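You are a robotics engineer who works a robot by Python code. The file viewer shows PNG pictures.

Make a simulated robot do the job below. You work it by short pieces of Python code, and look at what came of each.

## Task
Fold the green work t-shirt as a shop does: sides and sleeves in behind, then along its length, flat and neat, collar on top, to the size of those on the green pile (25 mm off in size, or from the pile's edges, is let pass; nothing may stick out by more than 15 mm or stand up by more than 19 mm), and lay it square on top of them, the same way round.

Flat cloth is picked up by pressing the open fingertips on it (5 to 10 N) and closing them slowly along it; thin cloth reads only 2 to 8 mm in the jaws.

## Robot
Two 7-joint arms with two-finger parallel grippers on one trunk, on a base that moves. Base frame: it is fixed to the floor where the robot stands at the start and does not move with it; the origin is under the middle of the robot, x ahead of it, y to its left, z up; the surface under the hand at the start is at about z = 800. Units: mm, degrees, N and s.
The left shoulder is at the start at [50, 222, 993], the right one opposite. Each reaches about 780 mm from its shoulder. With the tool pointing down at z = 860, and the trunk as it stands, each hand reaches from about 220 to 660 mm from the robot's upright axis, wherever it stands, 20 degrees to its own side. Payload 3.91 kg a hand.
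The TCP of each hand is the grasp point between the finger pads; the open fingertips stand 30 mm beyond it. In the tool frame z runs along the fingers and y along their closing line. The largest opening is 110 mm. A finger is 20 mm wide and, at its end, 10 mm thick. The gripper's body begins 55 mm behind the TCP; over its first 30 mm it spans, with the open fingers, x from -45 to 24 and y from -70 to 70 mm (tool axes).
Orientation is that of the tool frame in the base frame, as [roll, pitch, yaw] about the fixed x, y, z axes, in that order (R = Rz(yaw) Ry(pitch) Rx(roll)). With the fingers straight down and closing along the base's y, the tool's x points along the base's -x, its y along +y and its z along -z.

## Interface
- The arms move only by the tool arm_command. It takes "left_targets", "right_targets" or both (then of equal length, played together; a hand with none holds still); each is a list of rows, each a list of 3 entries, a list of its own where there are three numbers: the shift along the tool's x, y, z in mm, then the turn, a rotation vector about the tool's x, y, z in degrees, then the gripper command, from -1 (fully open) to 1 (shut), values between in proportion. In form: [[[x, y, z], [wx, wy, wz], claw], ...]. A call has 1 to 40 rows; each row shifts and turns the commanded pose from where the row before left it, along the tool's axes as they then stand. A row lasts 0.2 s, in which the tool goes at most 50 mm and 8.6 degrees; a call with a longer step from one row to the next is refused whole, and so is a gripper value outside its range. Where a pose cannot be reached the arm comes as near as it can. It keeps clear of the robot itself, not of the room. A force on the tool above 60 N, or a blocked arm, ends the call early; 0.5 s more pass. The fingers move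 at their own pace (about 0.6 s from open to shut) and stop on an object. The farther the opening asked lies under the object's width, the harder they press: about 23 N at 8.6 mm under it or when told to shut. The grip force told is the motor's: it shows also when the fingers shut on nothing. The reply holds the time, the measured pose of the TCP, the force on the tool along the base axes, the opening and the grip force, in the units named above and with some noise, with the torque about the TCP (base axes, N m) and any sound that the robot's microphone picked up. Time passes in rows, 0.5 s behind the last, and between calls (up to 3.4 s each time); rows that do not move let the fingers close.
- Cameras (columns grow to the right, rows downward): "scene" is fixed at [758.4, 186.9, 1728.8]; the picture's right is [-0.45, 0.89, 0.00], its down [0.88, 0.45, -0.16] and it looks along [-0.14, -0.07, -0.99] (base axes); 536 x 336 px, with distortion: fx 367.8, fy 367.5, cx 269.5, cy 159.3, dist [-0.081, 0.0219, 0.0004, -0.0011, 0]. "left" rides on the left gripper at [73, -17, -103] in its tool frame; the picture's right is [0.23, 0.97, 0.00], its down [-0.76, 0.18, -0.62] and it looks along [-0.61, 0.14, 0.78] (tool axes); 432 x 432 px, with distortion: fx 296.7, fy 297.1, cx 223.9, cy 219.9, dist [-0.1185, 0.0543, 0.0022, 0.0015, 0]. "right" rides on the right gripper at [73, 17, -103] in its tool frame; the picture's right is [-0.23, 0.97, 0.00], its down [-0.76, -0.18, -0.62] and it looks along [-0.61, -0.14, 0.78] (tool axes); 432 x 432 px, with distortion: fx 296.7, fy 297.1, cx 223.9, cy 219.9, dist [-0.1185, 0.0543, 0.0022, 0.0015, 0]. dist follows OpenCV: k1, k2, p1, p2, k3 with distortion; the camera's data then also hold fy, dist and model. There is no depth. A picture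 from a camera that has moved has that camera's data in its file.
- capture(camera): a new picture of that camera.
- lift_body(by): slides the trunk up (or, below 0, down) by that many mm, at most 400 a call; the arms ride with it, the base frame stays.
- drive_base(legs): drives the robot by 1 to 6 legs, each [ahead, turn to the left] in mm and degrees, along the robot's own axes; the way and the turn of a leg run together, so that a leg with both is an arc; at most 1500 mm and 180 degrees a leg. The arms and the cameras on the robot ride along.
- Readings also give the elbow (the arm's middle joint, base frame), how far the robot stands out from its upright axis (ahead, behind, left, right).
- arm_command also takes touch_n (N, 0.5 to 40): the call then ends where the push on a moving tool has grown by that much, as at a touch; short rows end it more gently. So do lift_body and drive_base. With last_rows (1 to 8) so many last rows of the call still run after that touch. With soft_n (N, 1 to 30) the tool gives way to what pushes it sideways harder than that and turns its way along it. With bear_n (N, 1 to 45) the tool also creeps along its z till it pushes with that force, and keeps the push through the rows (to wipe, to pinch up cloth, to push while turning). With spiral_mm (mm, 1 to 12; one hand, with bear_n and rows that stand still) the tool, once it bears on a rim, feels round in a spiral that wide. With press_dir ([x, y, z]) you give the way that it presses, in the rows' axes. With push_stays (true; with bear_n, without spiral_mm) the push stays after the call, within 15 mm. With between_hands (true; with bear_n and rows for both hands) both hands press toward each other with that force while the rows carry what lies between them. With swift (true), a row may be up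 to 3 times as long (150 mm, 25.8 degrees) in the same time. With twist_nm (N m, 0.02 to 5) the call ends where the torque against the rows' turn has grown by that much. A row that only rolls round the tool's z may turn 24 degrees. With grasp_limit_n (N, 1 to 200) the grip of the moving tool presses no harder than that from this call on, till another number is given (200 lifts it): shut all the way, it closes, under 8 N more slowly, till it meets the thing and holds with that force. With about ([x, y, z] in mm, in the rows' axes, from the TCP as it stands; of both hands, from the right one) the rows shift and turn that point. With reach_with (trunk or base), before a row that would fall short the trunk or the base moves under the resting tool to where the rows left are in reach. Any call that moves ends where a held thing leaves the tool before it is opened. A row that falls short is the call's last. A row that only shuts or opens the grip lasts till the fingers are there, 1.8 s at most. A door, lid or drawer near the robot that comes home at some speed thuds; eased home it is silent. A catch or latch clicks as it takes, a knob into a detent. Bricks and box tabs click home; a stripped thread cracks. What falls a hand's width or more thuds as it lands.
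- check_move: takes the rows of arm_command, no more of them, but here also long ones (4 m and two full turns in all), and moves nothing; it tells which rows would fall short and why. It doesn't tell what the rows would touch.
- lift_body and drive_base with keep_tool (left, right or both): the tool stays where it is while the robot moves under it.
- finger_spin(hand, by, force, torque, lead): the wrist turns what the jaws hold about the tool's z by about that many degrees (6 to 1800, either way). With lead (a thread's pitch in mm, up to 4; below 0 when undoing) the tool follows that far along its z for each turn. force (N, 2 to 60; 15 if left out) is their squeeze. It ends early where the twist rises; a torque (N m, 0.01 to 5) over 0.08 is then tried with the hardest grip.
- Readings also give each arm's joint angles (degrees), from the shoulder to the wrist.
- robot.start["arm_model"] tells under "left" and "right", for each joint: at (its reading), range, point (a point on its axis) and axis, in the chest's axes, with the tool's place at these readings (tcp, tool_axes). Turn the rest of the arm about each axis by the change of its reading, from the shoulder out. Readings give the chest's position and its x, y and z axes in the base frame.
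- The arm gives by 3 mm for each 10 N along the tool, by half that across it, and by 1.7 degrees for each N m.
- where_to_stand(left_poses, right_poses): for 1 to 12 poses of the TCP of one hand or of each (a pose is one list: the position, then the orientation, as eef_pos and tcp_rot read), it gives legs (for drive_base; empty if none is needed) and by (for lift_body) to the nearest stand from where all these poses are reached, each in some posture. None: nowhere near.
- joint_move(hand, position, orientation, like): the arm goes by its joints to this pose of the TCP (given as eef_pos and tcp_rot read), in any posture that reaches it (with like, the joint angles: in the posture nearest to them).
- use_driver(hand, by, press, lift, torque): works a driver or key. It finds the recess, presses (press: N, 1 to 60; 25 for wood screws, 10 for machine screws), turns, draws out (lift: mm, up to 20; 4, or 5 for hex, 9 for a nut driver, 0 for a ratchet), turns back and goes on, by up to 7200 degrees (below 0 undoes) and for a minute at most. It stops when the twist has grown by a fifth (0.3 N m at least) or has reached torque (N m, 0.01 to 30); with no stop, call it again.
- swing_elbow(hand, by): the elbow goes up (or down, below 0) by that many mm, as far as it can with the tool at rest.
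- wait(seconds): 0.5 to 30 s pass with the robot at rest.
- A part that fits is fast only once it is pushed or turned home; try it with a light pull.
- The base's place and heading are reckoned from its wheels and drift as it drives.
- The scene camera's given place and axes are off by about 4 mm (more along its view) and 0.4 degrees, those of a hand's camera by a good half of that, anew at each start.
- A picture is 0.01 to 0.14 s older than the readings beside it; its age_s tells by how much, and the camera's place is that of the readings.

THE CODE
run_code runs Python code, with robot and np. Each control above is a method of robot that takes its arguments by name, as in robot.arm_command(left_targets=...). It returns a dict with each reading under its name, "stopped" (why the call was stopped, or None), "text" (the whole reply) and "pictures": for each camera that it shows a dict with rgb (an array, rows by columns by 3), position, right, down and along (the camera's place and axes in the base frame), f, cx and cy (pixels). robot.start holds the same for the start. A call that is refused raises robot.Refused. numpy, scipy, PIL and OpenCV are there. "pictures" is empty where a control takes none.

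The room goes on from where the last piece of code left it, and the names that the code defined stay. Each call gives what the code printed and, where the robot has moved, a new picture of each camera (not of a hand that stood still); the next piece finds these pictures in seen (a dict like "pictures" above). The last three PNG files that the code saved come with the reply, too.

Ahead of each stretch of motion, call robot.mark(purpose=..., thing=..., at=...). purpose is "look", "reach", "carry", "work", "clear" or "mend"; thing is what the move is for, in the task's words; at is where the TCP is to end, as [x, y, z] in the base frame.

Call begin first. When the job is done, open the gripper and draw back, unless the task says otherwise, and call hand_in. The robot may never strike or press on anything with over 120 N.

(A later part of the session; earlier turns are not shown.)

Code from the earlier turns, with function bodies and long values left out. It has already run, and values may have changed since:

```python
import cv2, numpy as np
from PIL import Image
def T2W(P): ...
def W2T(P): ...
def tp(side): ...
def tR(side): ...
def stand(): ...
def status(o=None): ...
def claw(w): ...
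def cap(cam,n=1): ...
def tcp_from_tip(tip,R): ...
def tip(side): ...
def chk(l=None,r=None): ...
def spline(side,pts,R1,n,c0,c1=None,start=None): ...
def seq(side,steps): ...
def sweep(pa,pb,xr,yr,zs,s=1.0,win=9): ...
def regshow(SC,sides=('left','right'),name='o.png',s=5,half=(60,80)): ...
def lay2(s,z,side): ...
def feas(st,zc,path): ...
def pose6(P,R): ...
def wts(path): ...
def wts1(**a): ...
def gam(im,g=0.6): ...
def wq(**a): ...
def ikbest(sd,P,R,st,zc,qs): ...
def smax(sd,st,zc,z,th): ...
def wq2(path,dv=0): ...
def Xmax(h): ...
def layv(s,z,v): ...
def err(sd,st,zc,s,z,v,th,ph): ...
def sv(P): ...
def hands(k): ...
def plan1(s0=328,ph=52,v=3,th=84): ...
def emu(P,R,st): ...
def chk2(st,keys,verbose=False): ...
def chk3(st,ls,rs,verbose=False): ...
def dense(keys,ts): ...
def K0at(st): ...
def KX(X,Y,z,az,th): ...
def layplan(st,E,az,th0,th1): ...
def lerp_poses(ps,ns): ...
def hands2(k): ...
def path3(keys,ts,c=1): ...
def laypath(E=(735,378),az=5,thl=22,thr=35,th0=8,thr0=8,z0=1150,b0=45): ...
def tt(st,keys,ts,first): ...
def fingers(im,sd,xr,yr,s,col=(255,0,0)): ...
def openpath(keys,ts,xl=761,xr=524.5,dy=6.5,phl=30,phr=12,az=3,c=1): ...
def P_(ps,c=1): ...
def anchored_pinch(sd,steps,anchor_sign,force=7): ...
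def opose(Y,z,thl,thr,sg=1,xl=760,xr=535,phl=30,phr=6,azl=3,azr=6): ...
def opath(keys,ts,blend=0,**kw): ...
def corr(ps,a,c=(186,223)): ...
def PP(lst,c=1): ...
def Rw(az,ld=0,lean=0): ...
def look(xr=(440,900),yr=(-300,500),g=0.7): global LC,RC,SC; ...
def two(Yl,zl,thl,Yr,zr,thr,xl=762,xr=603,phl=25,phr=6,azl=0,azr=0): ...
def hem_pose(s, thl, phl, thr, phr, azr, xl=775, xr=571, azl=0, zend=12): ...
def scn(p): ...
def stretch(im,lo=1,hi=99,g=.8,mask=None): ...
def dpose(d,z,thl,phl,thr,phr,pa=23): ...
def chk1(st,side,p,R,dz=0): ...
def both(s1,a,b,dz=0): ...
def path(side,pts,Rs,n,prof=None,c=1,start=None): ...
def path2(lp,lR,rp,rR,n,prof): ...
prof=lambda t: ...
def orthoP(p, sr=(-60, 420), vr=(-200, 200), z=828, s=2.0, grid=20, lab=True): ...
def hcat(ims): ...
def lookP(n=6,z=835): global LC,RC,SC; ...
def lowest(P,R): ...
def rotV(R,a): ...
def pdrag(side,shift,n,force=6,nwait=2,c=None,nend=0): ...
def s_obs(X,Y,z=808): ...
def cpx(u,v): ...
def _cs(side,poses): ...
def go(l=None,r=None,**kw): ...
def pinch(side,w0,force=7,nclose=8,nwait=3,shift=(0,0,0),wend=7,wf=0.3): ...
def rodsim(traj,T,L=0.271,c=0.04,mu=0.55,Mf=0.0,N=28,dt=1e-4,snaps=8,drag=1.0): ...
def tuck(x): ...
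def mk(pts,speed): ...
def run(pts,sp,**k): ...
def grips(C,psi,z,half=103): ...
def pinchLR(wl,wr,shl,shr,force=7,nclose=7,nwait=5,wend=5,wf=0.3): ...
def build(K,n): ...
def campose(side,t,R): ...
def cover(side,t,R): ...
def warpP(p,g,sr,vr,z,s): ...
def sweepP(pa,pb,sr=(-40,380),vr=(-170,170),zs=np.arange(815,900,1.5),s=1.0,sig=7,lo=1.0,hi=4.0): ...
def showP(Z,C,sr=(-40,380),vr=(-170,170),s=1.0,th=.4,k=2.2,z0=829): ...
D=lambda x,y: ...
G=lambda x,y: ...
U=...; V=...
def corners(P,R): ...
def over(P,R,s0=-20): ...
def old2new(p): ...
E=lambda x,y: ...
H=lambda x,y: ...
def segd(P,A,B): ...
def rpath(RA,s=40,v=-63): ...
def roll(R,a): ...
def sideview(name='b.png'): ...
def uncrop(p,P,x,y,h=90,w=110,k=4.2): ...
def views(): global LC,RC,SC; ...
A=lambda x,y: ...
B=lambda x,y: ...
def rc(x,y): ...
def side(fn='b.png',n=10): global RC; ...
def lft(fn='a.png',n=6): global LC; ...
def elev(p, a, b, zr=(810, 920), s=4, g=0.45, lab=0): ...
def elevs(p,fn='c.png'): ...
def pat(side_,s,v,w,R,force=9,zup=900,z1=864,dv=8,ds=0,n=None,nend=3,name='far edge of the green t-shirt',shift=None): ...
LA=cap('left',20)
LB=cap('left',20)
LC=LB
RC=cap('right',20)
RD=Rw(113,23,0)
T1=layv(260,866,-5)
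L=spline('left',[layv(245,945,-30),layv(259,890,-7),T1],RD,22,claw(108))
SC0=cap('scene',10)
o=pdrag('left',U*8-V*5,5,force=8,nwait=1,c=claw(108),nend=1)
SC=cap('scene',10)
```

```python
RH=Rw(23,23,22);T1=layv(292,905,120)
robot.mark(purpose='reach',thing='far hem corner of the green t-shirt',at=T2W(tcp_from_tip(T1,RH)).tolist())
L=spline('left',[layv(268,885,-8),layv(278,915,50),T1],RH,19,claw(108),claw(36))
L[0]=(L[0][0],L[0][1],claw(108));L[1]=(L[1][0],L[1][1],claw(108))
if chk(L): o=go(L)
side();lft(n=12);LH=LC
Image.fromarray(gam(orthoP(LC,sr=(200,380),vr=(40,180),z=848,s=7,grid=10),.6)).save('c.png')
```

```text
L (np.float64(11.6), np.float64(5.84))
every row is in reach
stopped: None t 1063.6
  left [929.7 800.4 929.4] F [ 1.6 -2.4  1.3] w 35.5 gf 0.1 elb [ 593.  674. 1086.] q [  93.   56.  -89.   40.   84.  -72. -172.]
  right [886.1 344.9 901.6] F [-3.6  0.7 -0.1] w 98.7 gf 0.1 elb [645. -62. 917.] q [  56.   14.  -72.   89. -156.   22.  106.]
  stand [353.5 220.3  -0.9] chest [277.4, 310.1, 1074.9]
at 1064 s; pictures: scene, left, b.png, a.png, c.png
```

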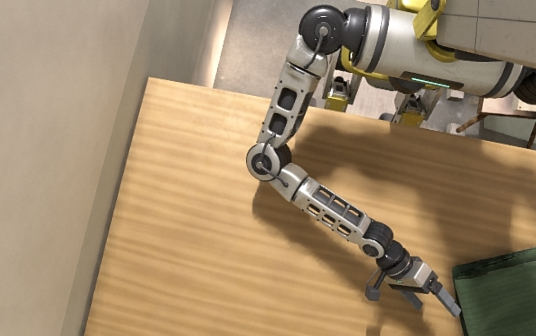

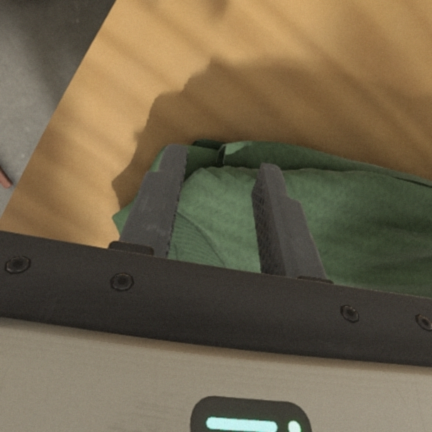

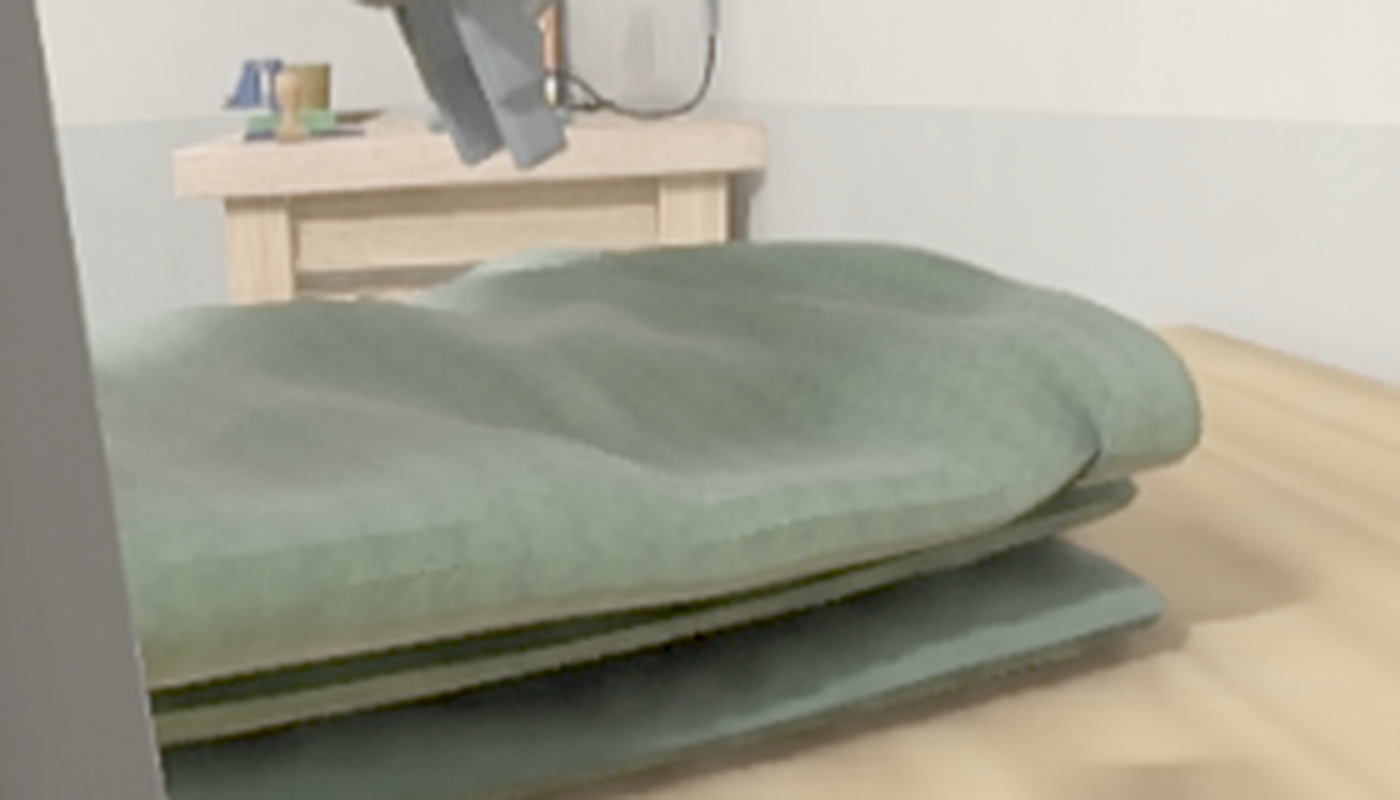

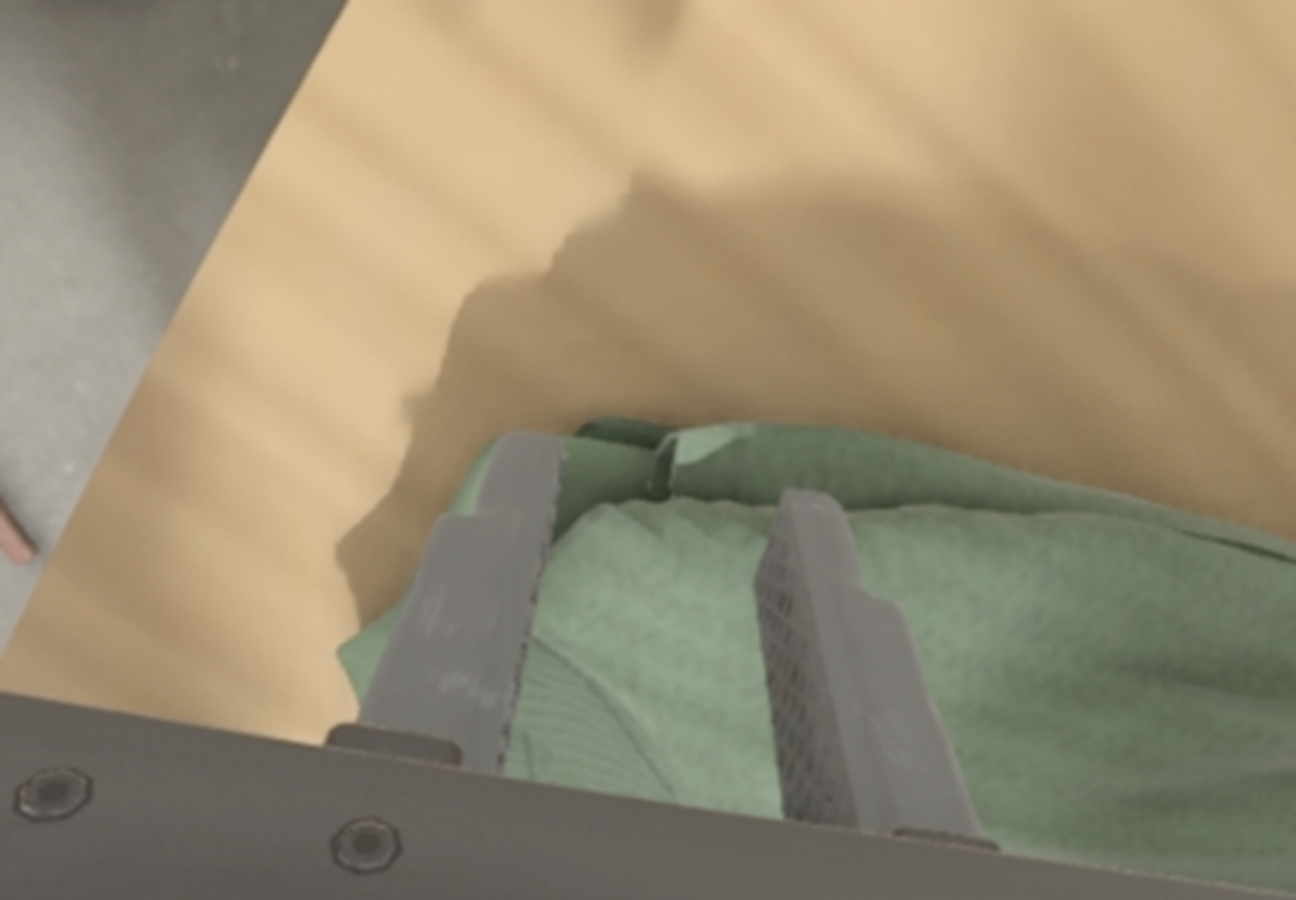

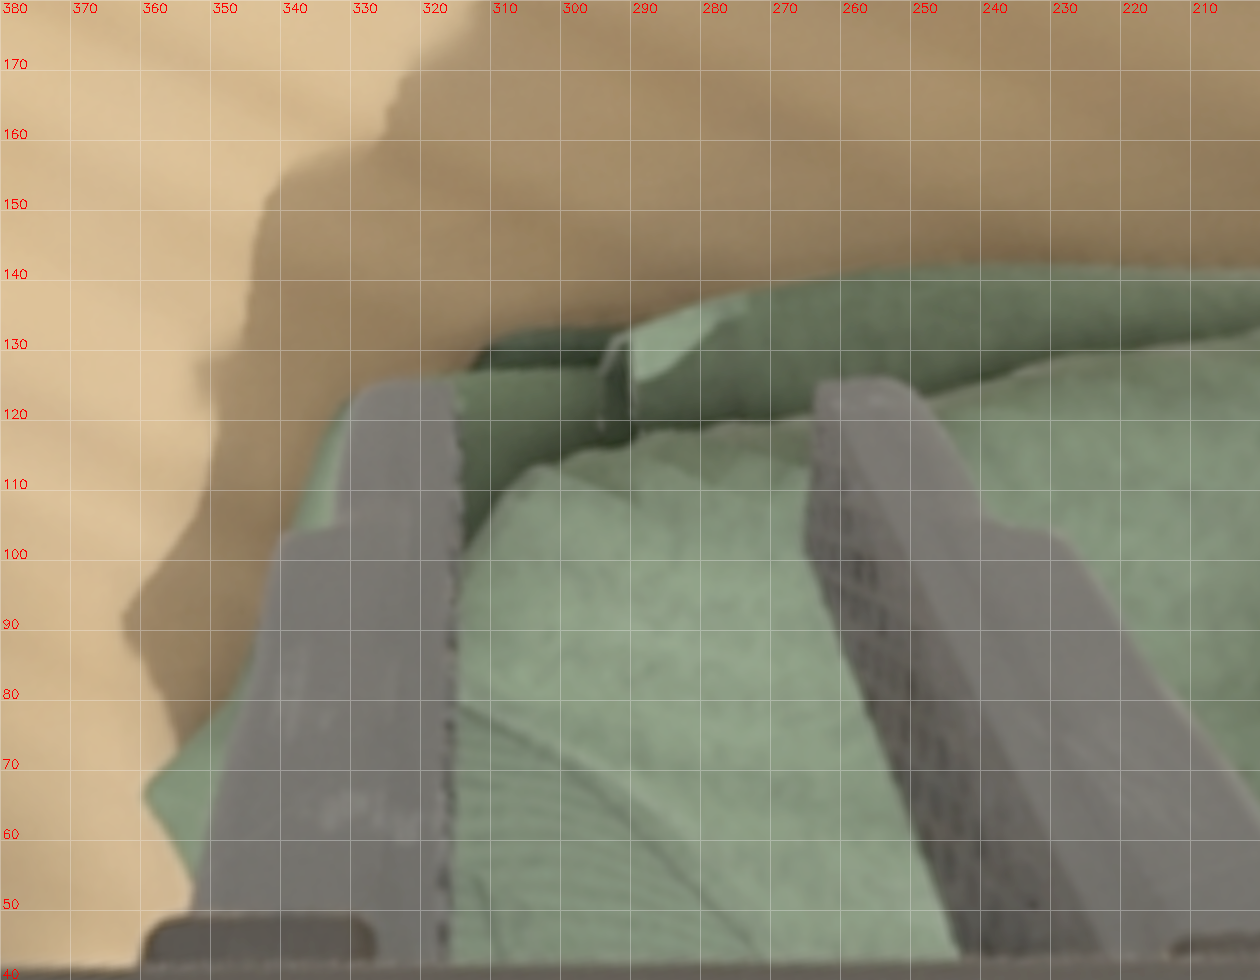

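```python
for l in (12,15,18,22): print(l,[chk1(stand(),'left',layv(s,845,v),Rw(23,23,l)) for s,v in[(277,131),(296,122)]])
RH=Rw(23,23,18);T1=layv(277,853,130)
robot.mark(purpose='reach',thing='far hem corner of the green t-shirt',at=T2W(tcp_from_tip(T1,RH)).tolist())
L=spline('left',[layv(280,878,136),T1],RH,7,claw(35),claw(0.3))
if chk(L):
    o=go(L);print(sv(tip('left')))
side();lft()
```

```text
12 [(55.0, 'joint 7 at its end (1 is at '), (51.0, 'joint 7 at its end (1 is at ')]
15 [(53.0, 'joint 7 at its end (1 is at '), (50.0, 'joint 7 at its end (1 is at ')]
18 [(48.0, 'joint 7 at its end (1 is at '), (46.0, 'joint 7 at its end (1 is at ')]
22 [(8.0, 'joint 7 at its end (1 is at '), (10.0, 'joint 7 at its end (1 is at ')]
L (np.float64(9.3), np.float64(0.73))
left hand would fall short: row 2, 3 (row 2: joint 7 at its end (1 is at the shoulder); short by 5.0 mm and 0.0 degrees; another posture of the arm reaches the last pose; with reach_with the robot looks for a place from which the rows are in reach)
at 1064 s; pictures: scene, b.png, a.png
```

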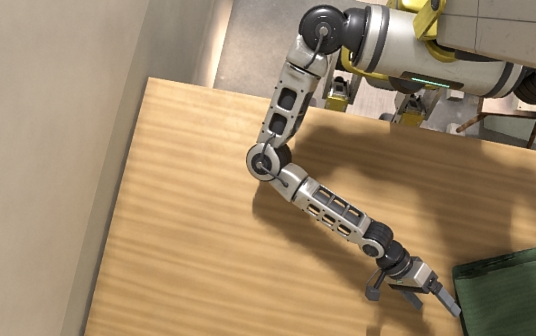

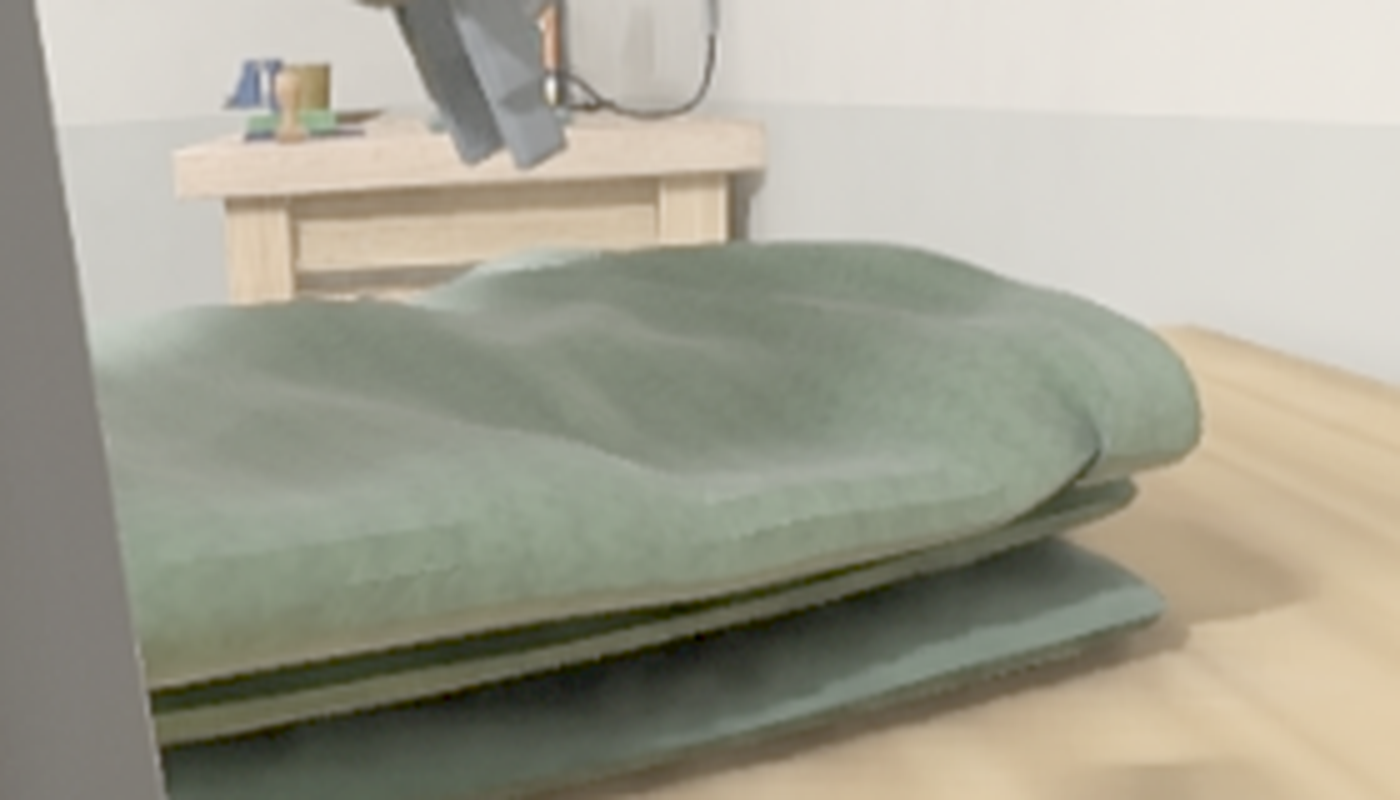

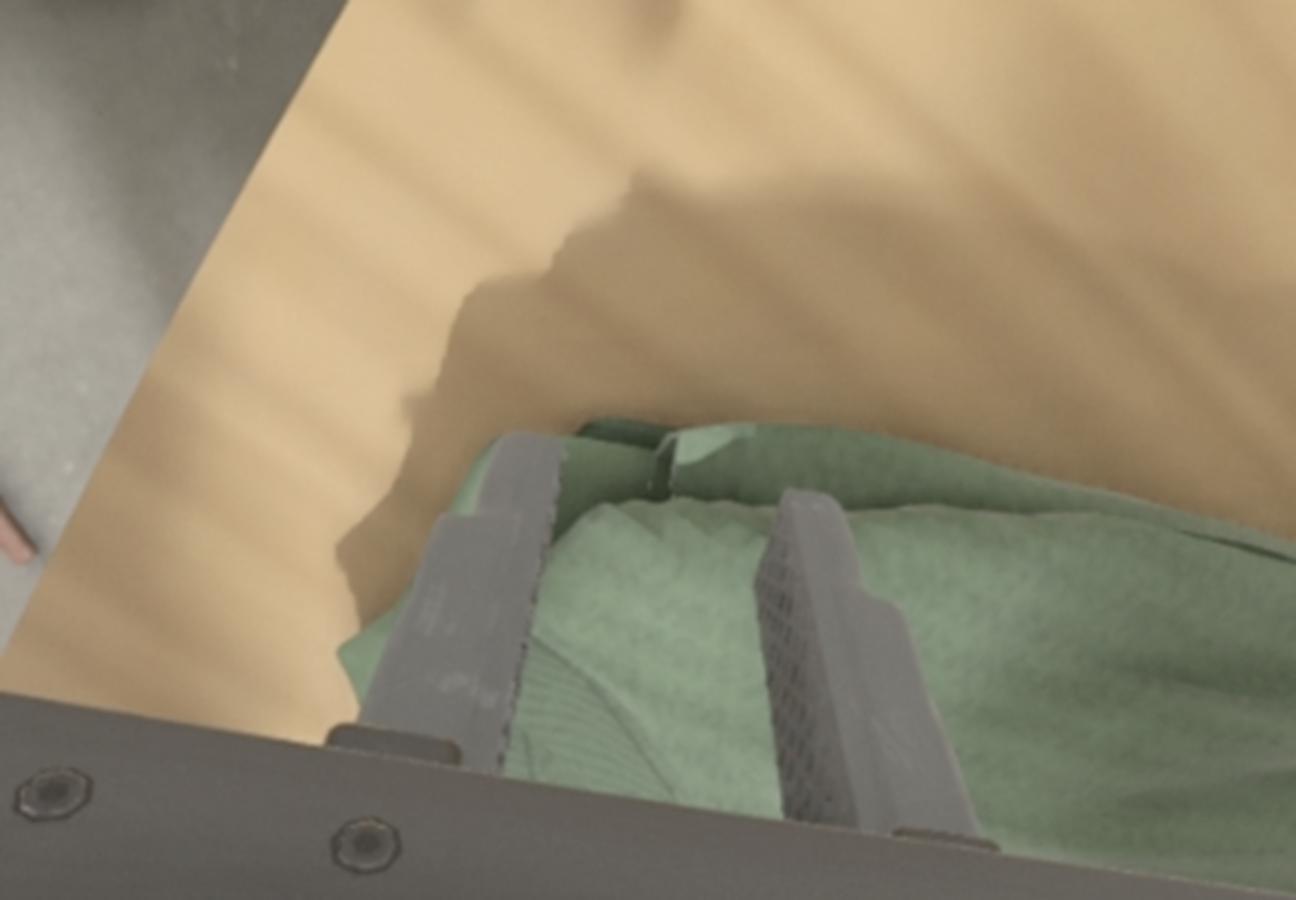

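```python
for az,l in ((35,20),(45,18),(45,22)): print(az,l,[chk1(stand(),'left',layv(s,845,v),Rw(az,az,l)) for s,v in[(277,131),(296,122)]])
RH=Rw(42,42,21);T1=layv(279,853,129)
L=spline('left',[layv(281,878,136),T1],RH,7,claw(35),claw(0.3))
if chk(L):
    o=go(L);print(sv(tip('left')))
side();lft()
```

```text
35 20 [(0, ''), (0, '')]
45 18 [(0, ''), (0, '')]
45 22 [(0, ''), (0, '')]
L (np.float64(9.5), np.float64(3.26))
every row is in reach
stopped: None t 1065.5
  left [946.1 787.8 882. ] F [ 3.1 -0.7  1.9] w 0.0 gf 18.0 elb [ 623.  647. 1068.] q [  88.   48.  -90.   32.   81.  -70. -152.]
  right [886.1 344.9 901.7] F [-4.2 -0.4 -0.4] w 98.7 gf 0.0 elb [645. -62. 917.] q [  56.   14.  -72.   89. -156.   22.  106.]
  stand [353.4 220.4  -0.9] chest [277.4, 310.1, 1074.9]
[278.28606014 128.76079196 853.99262986]
at 1065 s; pictures: scene, left, b.png, a.png
```

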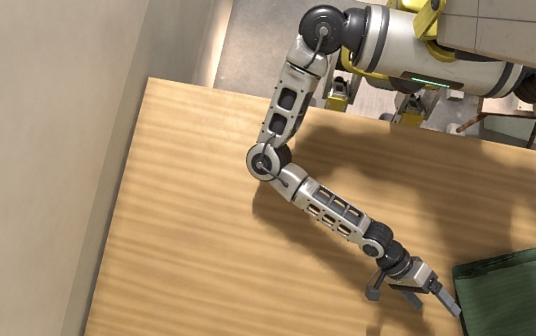

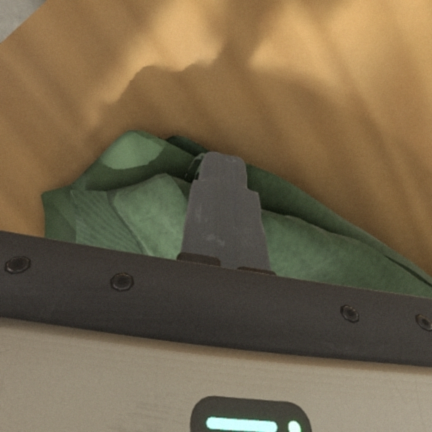

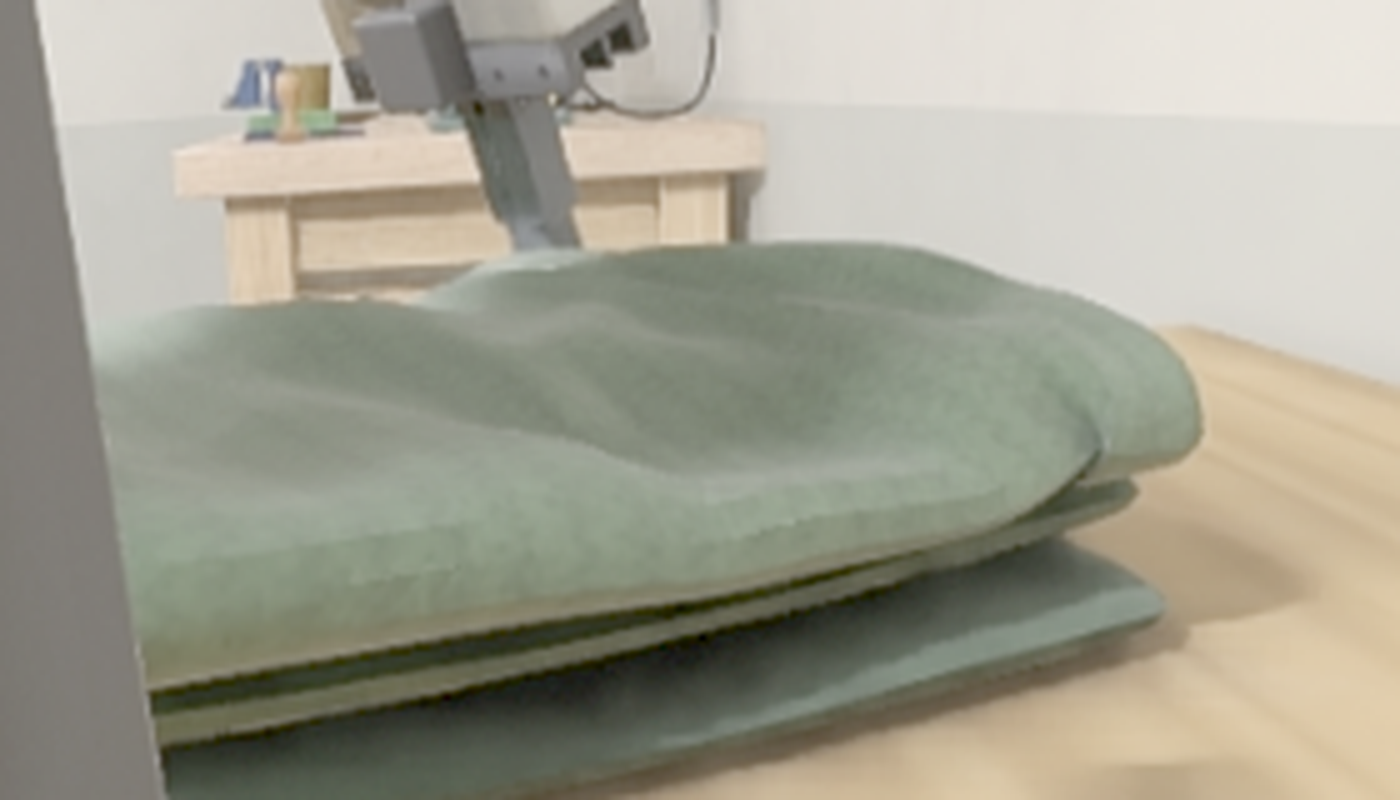

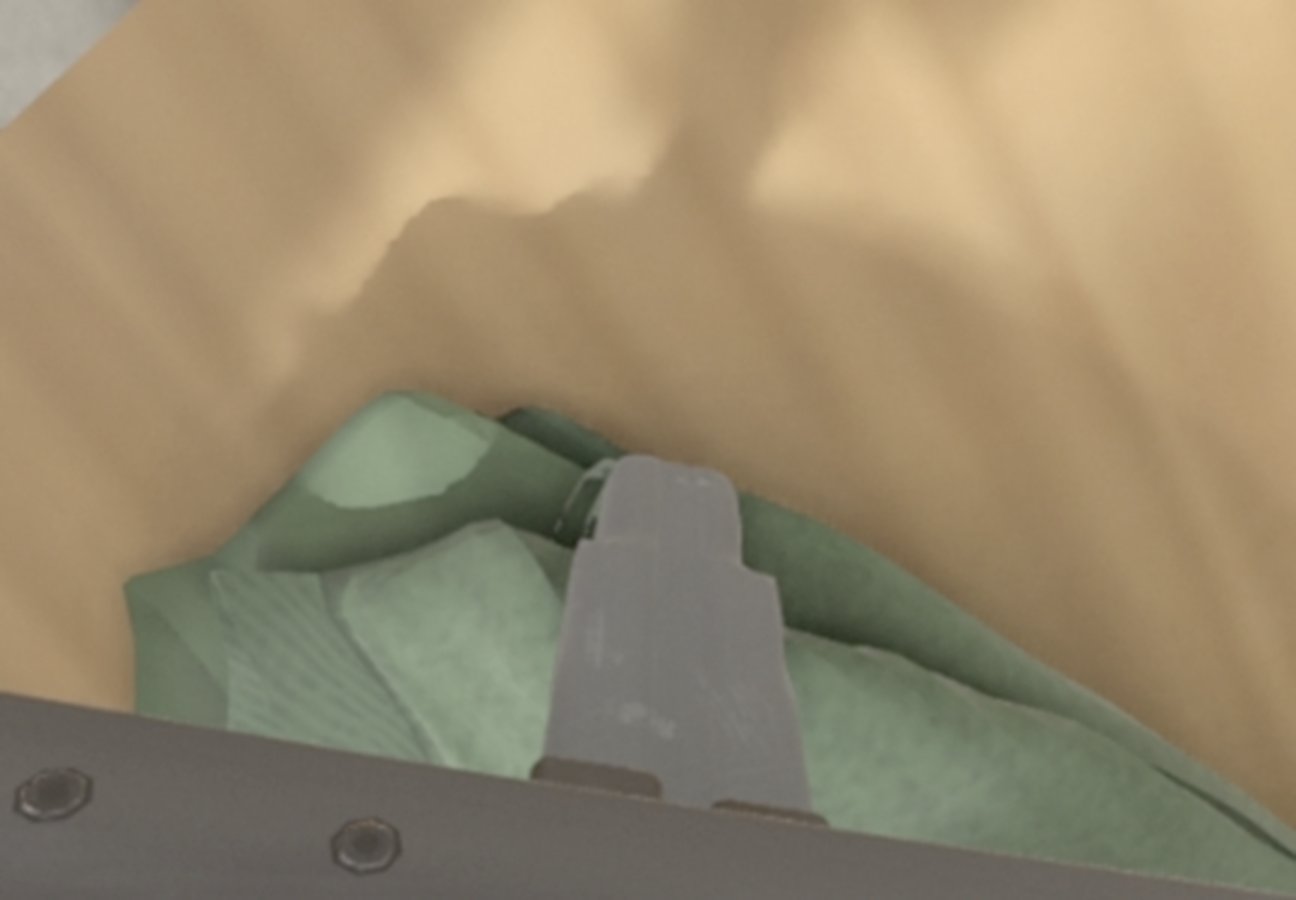

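```python
robot.mark(purpose='work',thing='far hem corner of the green t-shirt',at=T2W(tp('left')+U*18-V*8-[0,0,7]).tolist())
L0=LC;R0_=RC
o=pdrag('left',U*9-V*4,5,force=5,nwait=5,c=claw(0.3),nend=1);print(sv(tip('left')))
side();lft()
Image.fromarray(hcat([gam(orthoP(p,sr=(230,380),vr=(50,170),z=835,s=5,grid=10),.6) for p in(L0,LC)])).save('c.png')
```

```text
stopped: None t 1067.9
  left [939.8 793.8 875.1] F [ 5.  -1.4  4.2] w 0.0 gf 17.3 elb [ 617.  653. 1065.] q [  87.   50.  -90.   34.   81.  -69. -152.]
  right [886.1 344.6 901.8] F [-4.  -0.4 -0.3] w 98.7 gf 0.1 elb [645. -62. 917.] q [  56.   14.  -72.   89. -156.   22.  106.]
  stand [353.5 220.3  -0.9] chest [277.4, 309.8, 1074.9]
[286.15531413 125.41748175 847.11143658]
at 1068 s; pictures: scene, left, b.png, a.png, c.png
```

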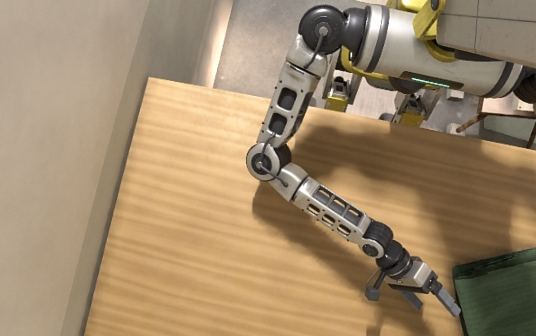

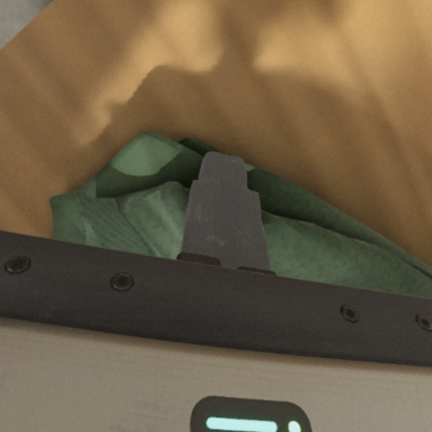

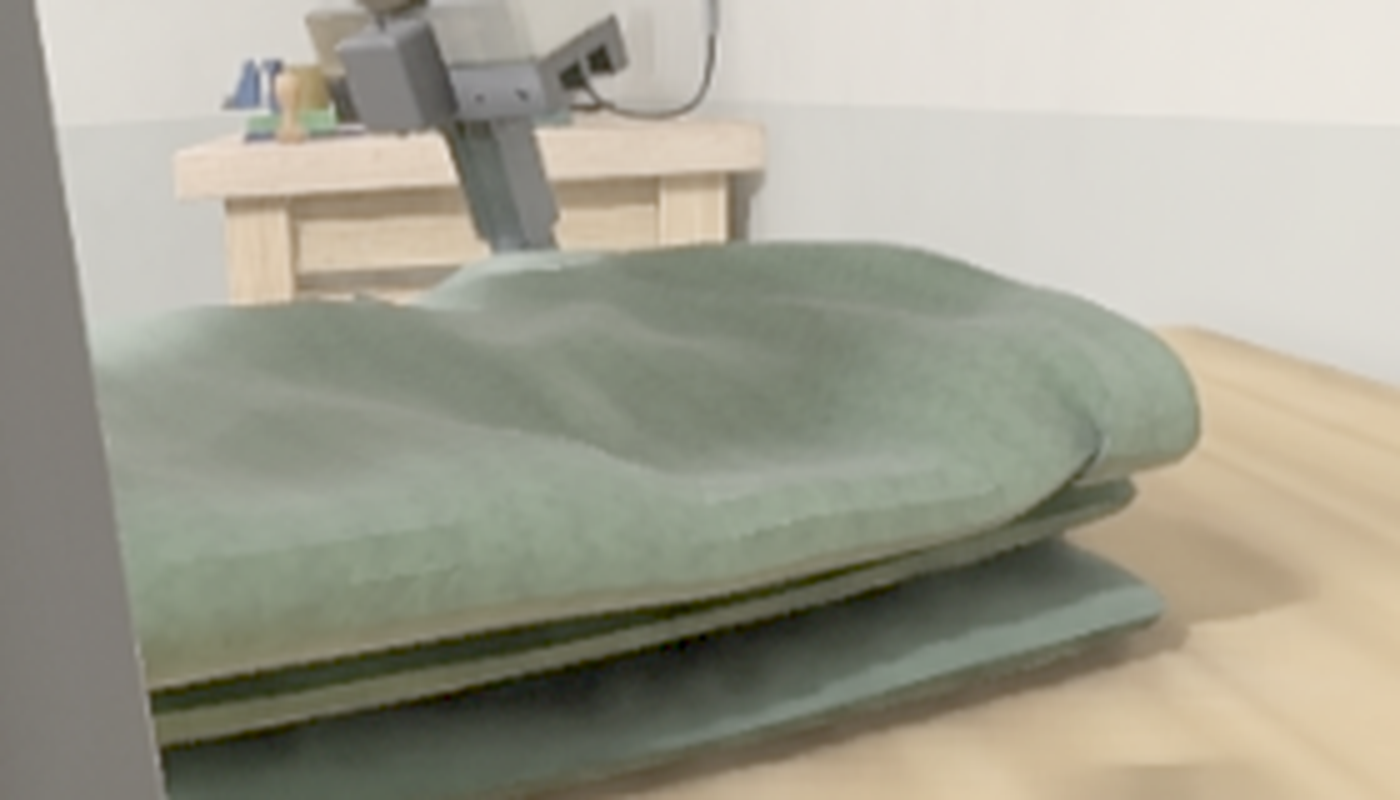

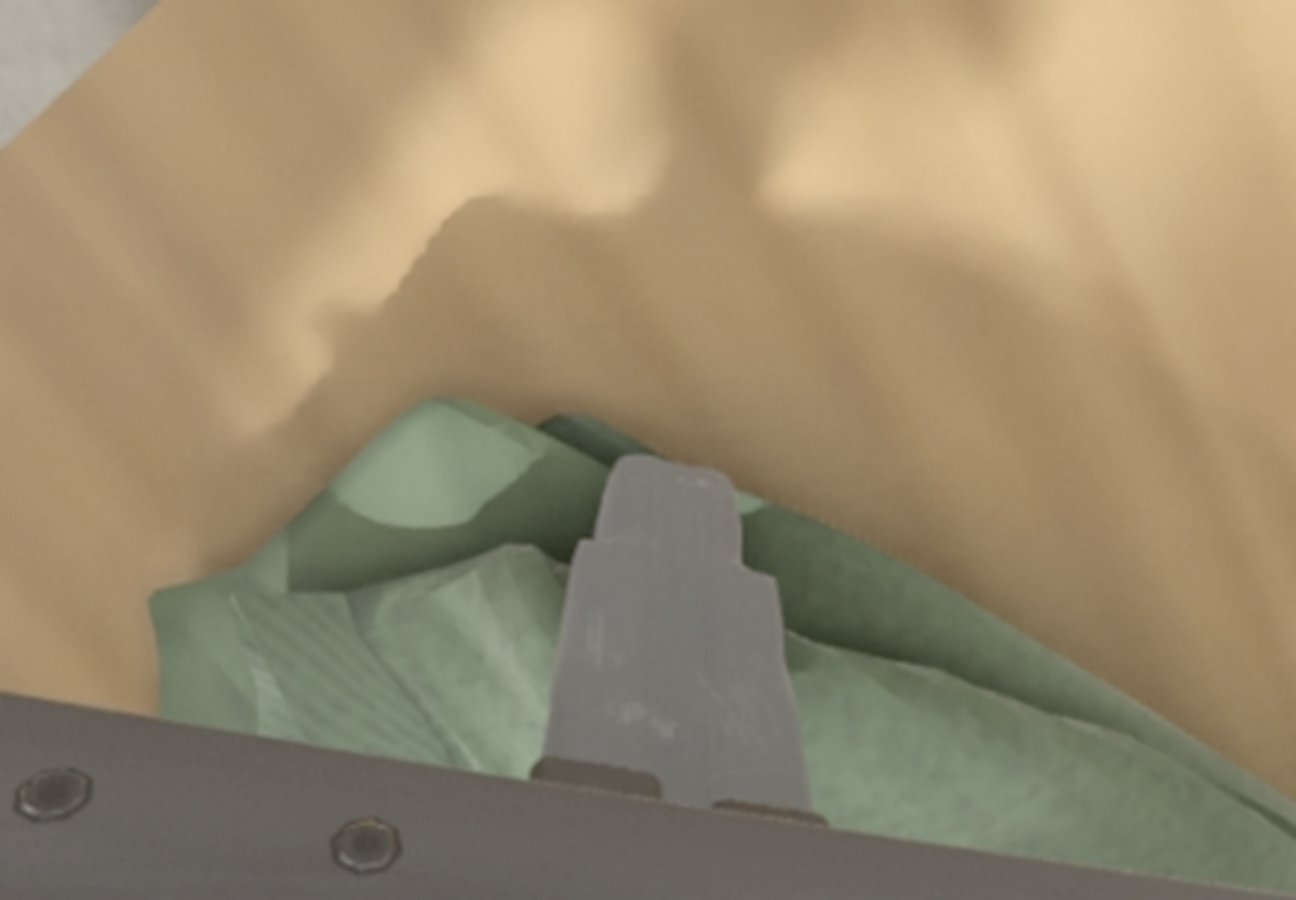

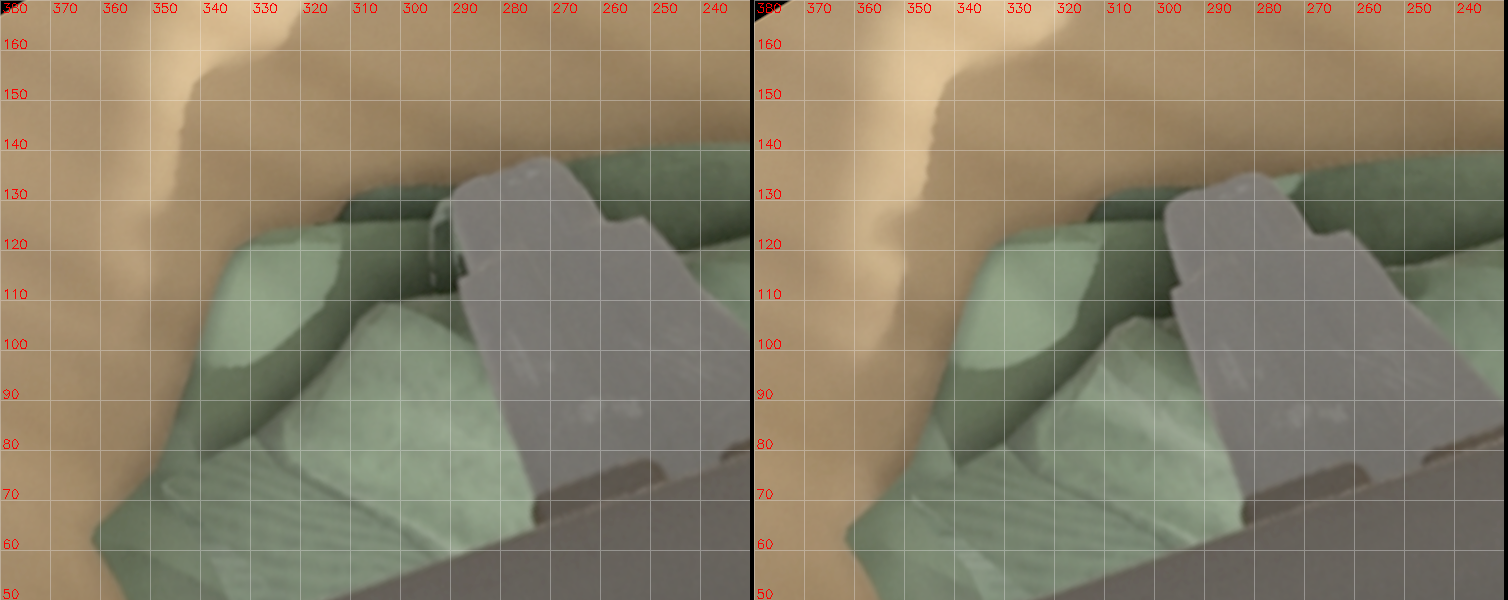

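```python
RH=Rw(37,28,21);T1=layv(283,851,128)
robot.mark(purpose='reach',thing='far hem corner of the green t-shirt',at=T2W(tcp_from_tip(T1,RH)).tolist())
L=seq('left',[(layv(286,860,131),tR('left'),2,0.3),(layv(284,866,134),RH,3,35),(T1,RH,3,35)])
if chk(L):
    o=go(L);print(sv(tip('left')))
lft()
Image.fromarray(hcat([gam(orthoP(p,sr=(230,380),vr=(50,170),z=843,s=6,grid=10),.6) for p in(LC,)])).save('c.png')
```

```text
L (np.float64(7.0), np.float64(2.04))
every row is in reach
stopped: None t 1070.0
  left [941.1 794.6 878. ] F [1.6 0.2 0.1] w 35.1 gf 0.0 elb [ 613.  657. 1063.] q [  86.   51.  -86.   33.   84.  -68. -159.]
  right [886.2 344.9 901.6] F [-4.1 -0.2  0.1] w 98.7 gf 0.0 elb [645. -62. 917.] q [  56.   14.  -72.   89. -156.   22.  106.]
  stand [353.5 220.3  -0.9] chest [277.4, 310.1, 1074.9]
[283.89339418 127.45195222 850.00459333]
at 1070 s; pictures: scene, left, a.png, c.png
```

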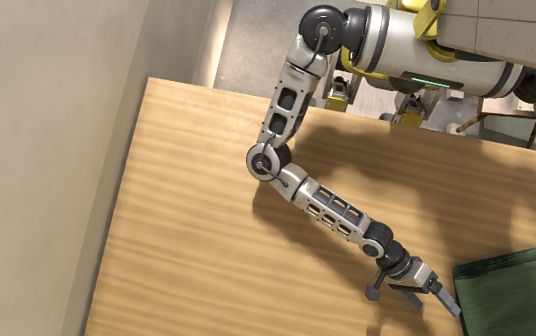

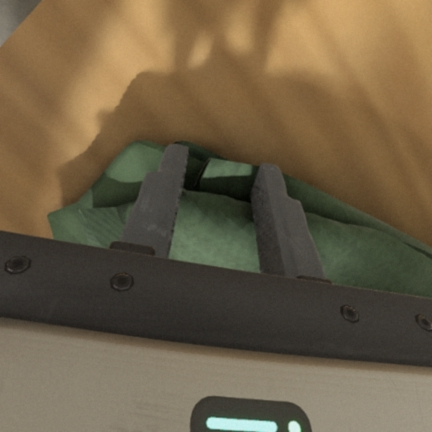

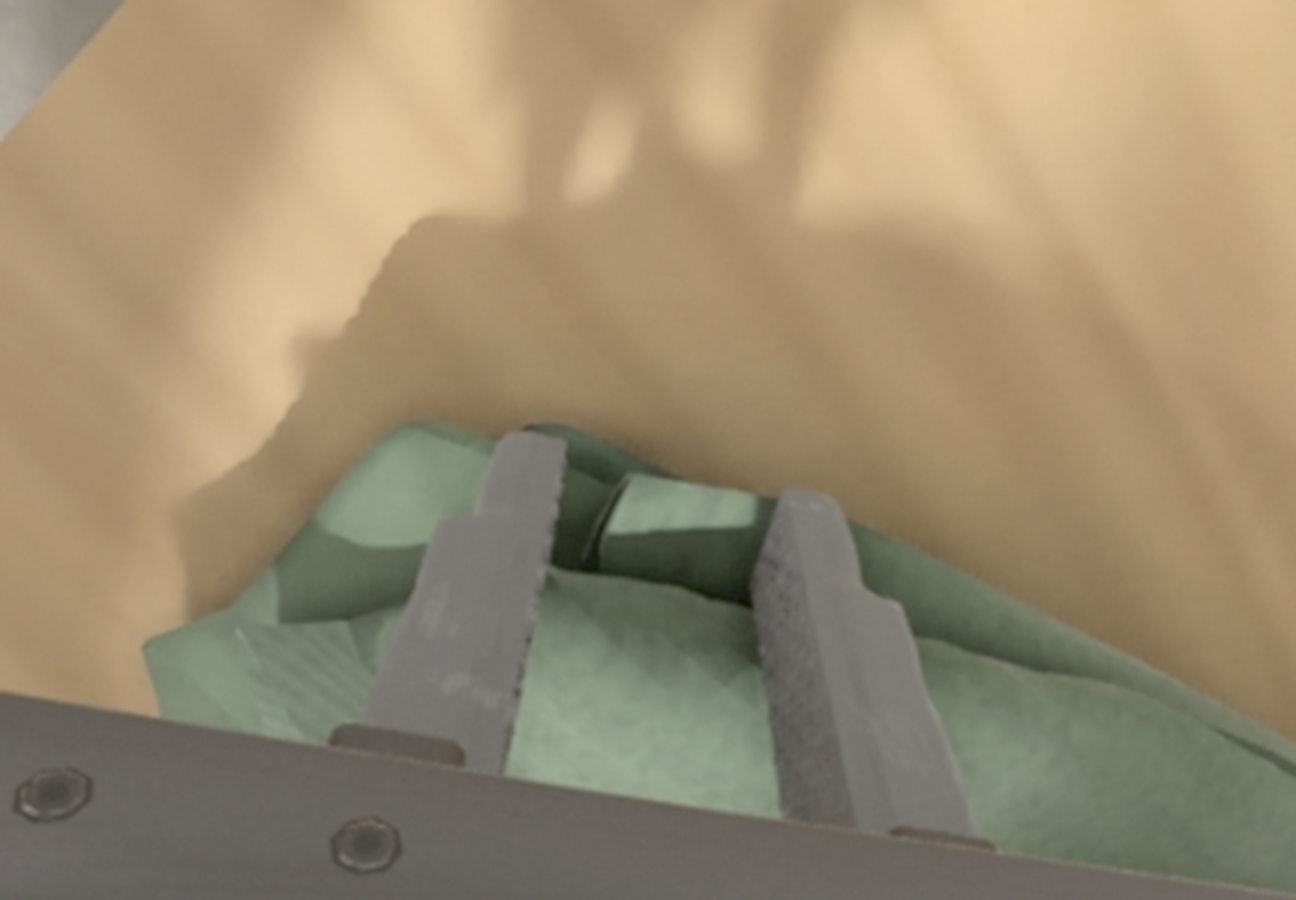

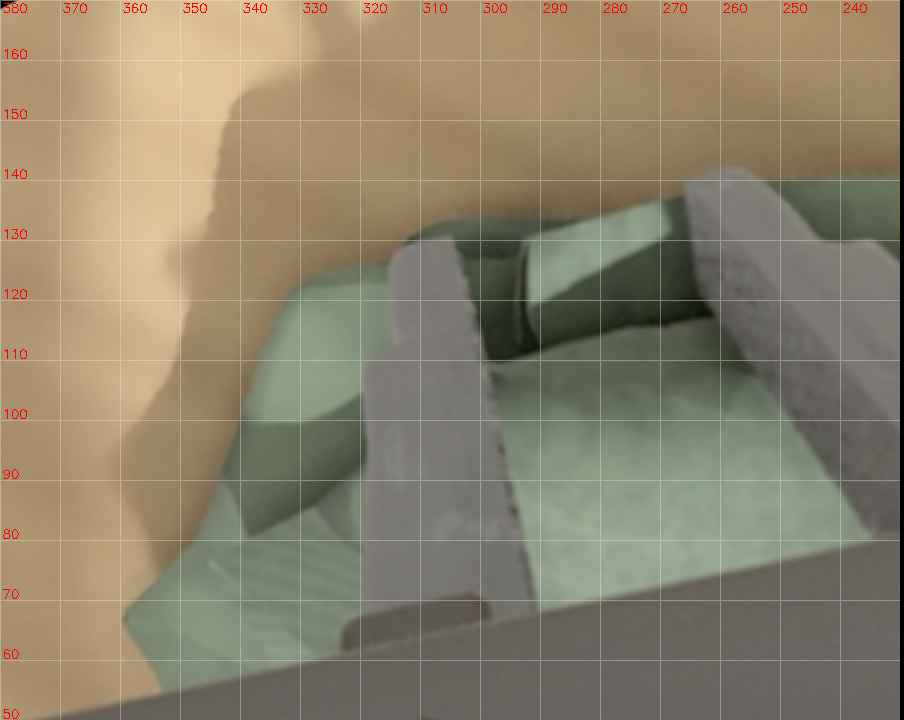

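```python
y=tR('left')[:,1].copy();y[2]=0;y/=np.linalg.norm(y)
if y@U>0: y=-y
o=pinch('left',35,force=5,nclose=8,nwait=4,shift=y*10)
lft()
```

```text
stopped: None t 1077.7
  left [947.1 787.5 874.3] F [1.5 1.8 5. ] w 5.9 gf 4.8 elb [ 617.  652. 1060.] q [  86.   50.  -85.   32.   83.  -68. -159.]
  right [885.8 344.6 901.9] F [-4.7  0.   0.9] w 98.7 gf 0.1 elb [645. -62. 917.] q [  56.   14.  -72.   89. -156.   22.  106.]
  stand [353.4 220.4  -0.9] chest [277.1, 309.7, 1074.9]
[956.8 792.5 846.3]
at 1078 s; pictures: scene, left, a.png
```

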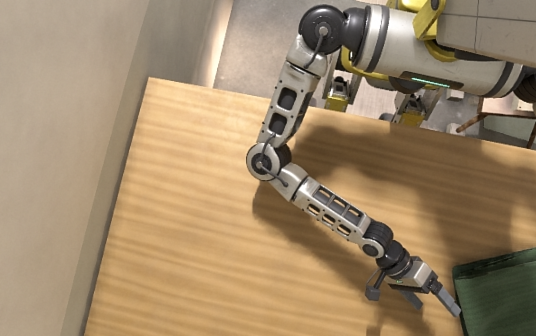

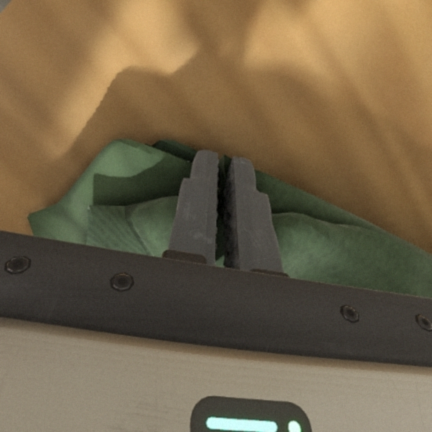

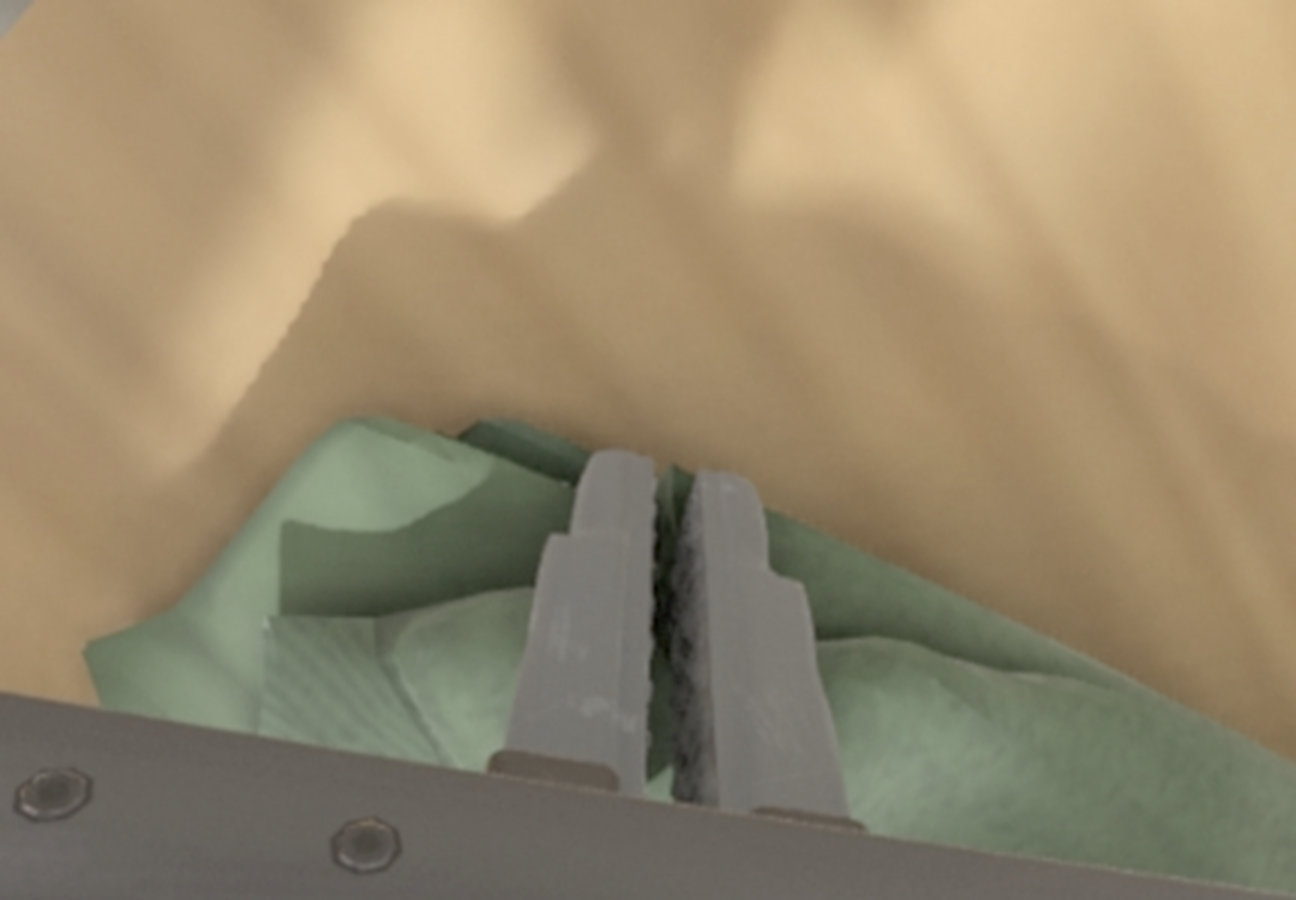

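```python
status()
t0=tip('left');R=tR('left');print(sv(t0))
side('d.png');RC_pre=RC;SC_pre=cap('scene',10)
T1=t0+U*15-V*7+[0,0,5]
robot.mark(purpose='work',thing='far hem corner of the green t-shirt',at=T2W(tcp_from_tip(T1,R)).tolist())
L=[(tcp_from_tip(t0+[0,0,dz],R),R,1) for dz in(0,2,4)]
L+=[(tcp_from_tip(t0+(U*15-V*7)*k/6+[0,0,5],R),R,1) for k in range(1,7)]
if chk(L): o=go(L)
print(sv(tip('left')))
side();lft()
```

```text
left [947.1 787.5 874.3] F [1.5 1.8 5. ] w 5.9 gf 4.8 elb [ 617.  652. 1060.] q [  86.   50.  -85.   32.   83.  -68. -159.]
  right [885.8 344.6 901.9] F [-4.7  0.   0.9] w 98.7 gf 0.1 elb [645. -62. 917.] q [  56.   14.  -72.   89. -156.   22.  106.]
  stand [353.4 220.4  -0.9] chest [277.1, 309.7, 1074.9]
[274.89916324 130.27928719 846.33548212]
L (np.float64(2.9), np.float64(0.0))
every row is in reach
stopped: None t 1079.9
  left [934.4 797.7 877.2] F [ 2.8 -0.8 -0.3] w 3.5 gf 23.3 elb [ 604.  665. 1062.] q [  86.   53.  -85.   36.   83.  -68. -159.]
  right [886.2 344.8 901.7] F [-4.5  0.3  0.9] w 98.7 gf 0.1 elb [645. -62. 917.] q [  56.   14.  -72.   89. -156.   22.  106.]
  stand [353.5 220.3  -0.9] chest [277.4, 310.0, 1074.9]
[289.23201328 122.41941702 849.19837718]
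at 1080 s; pictures: scene, left, d.png, b.png, a.png
```

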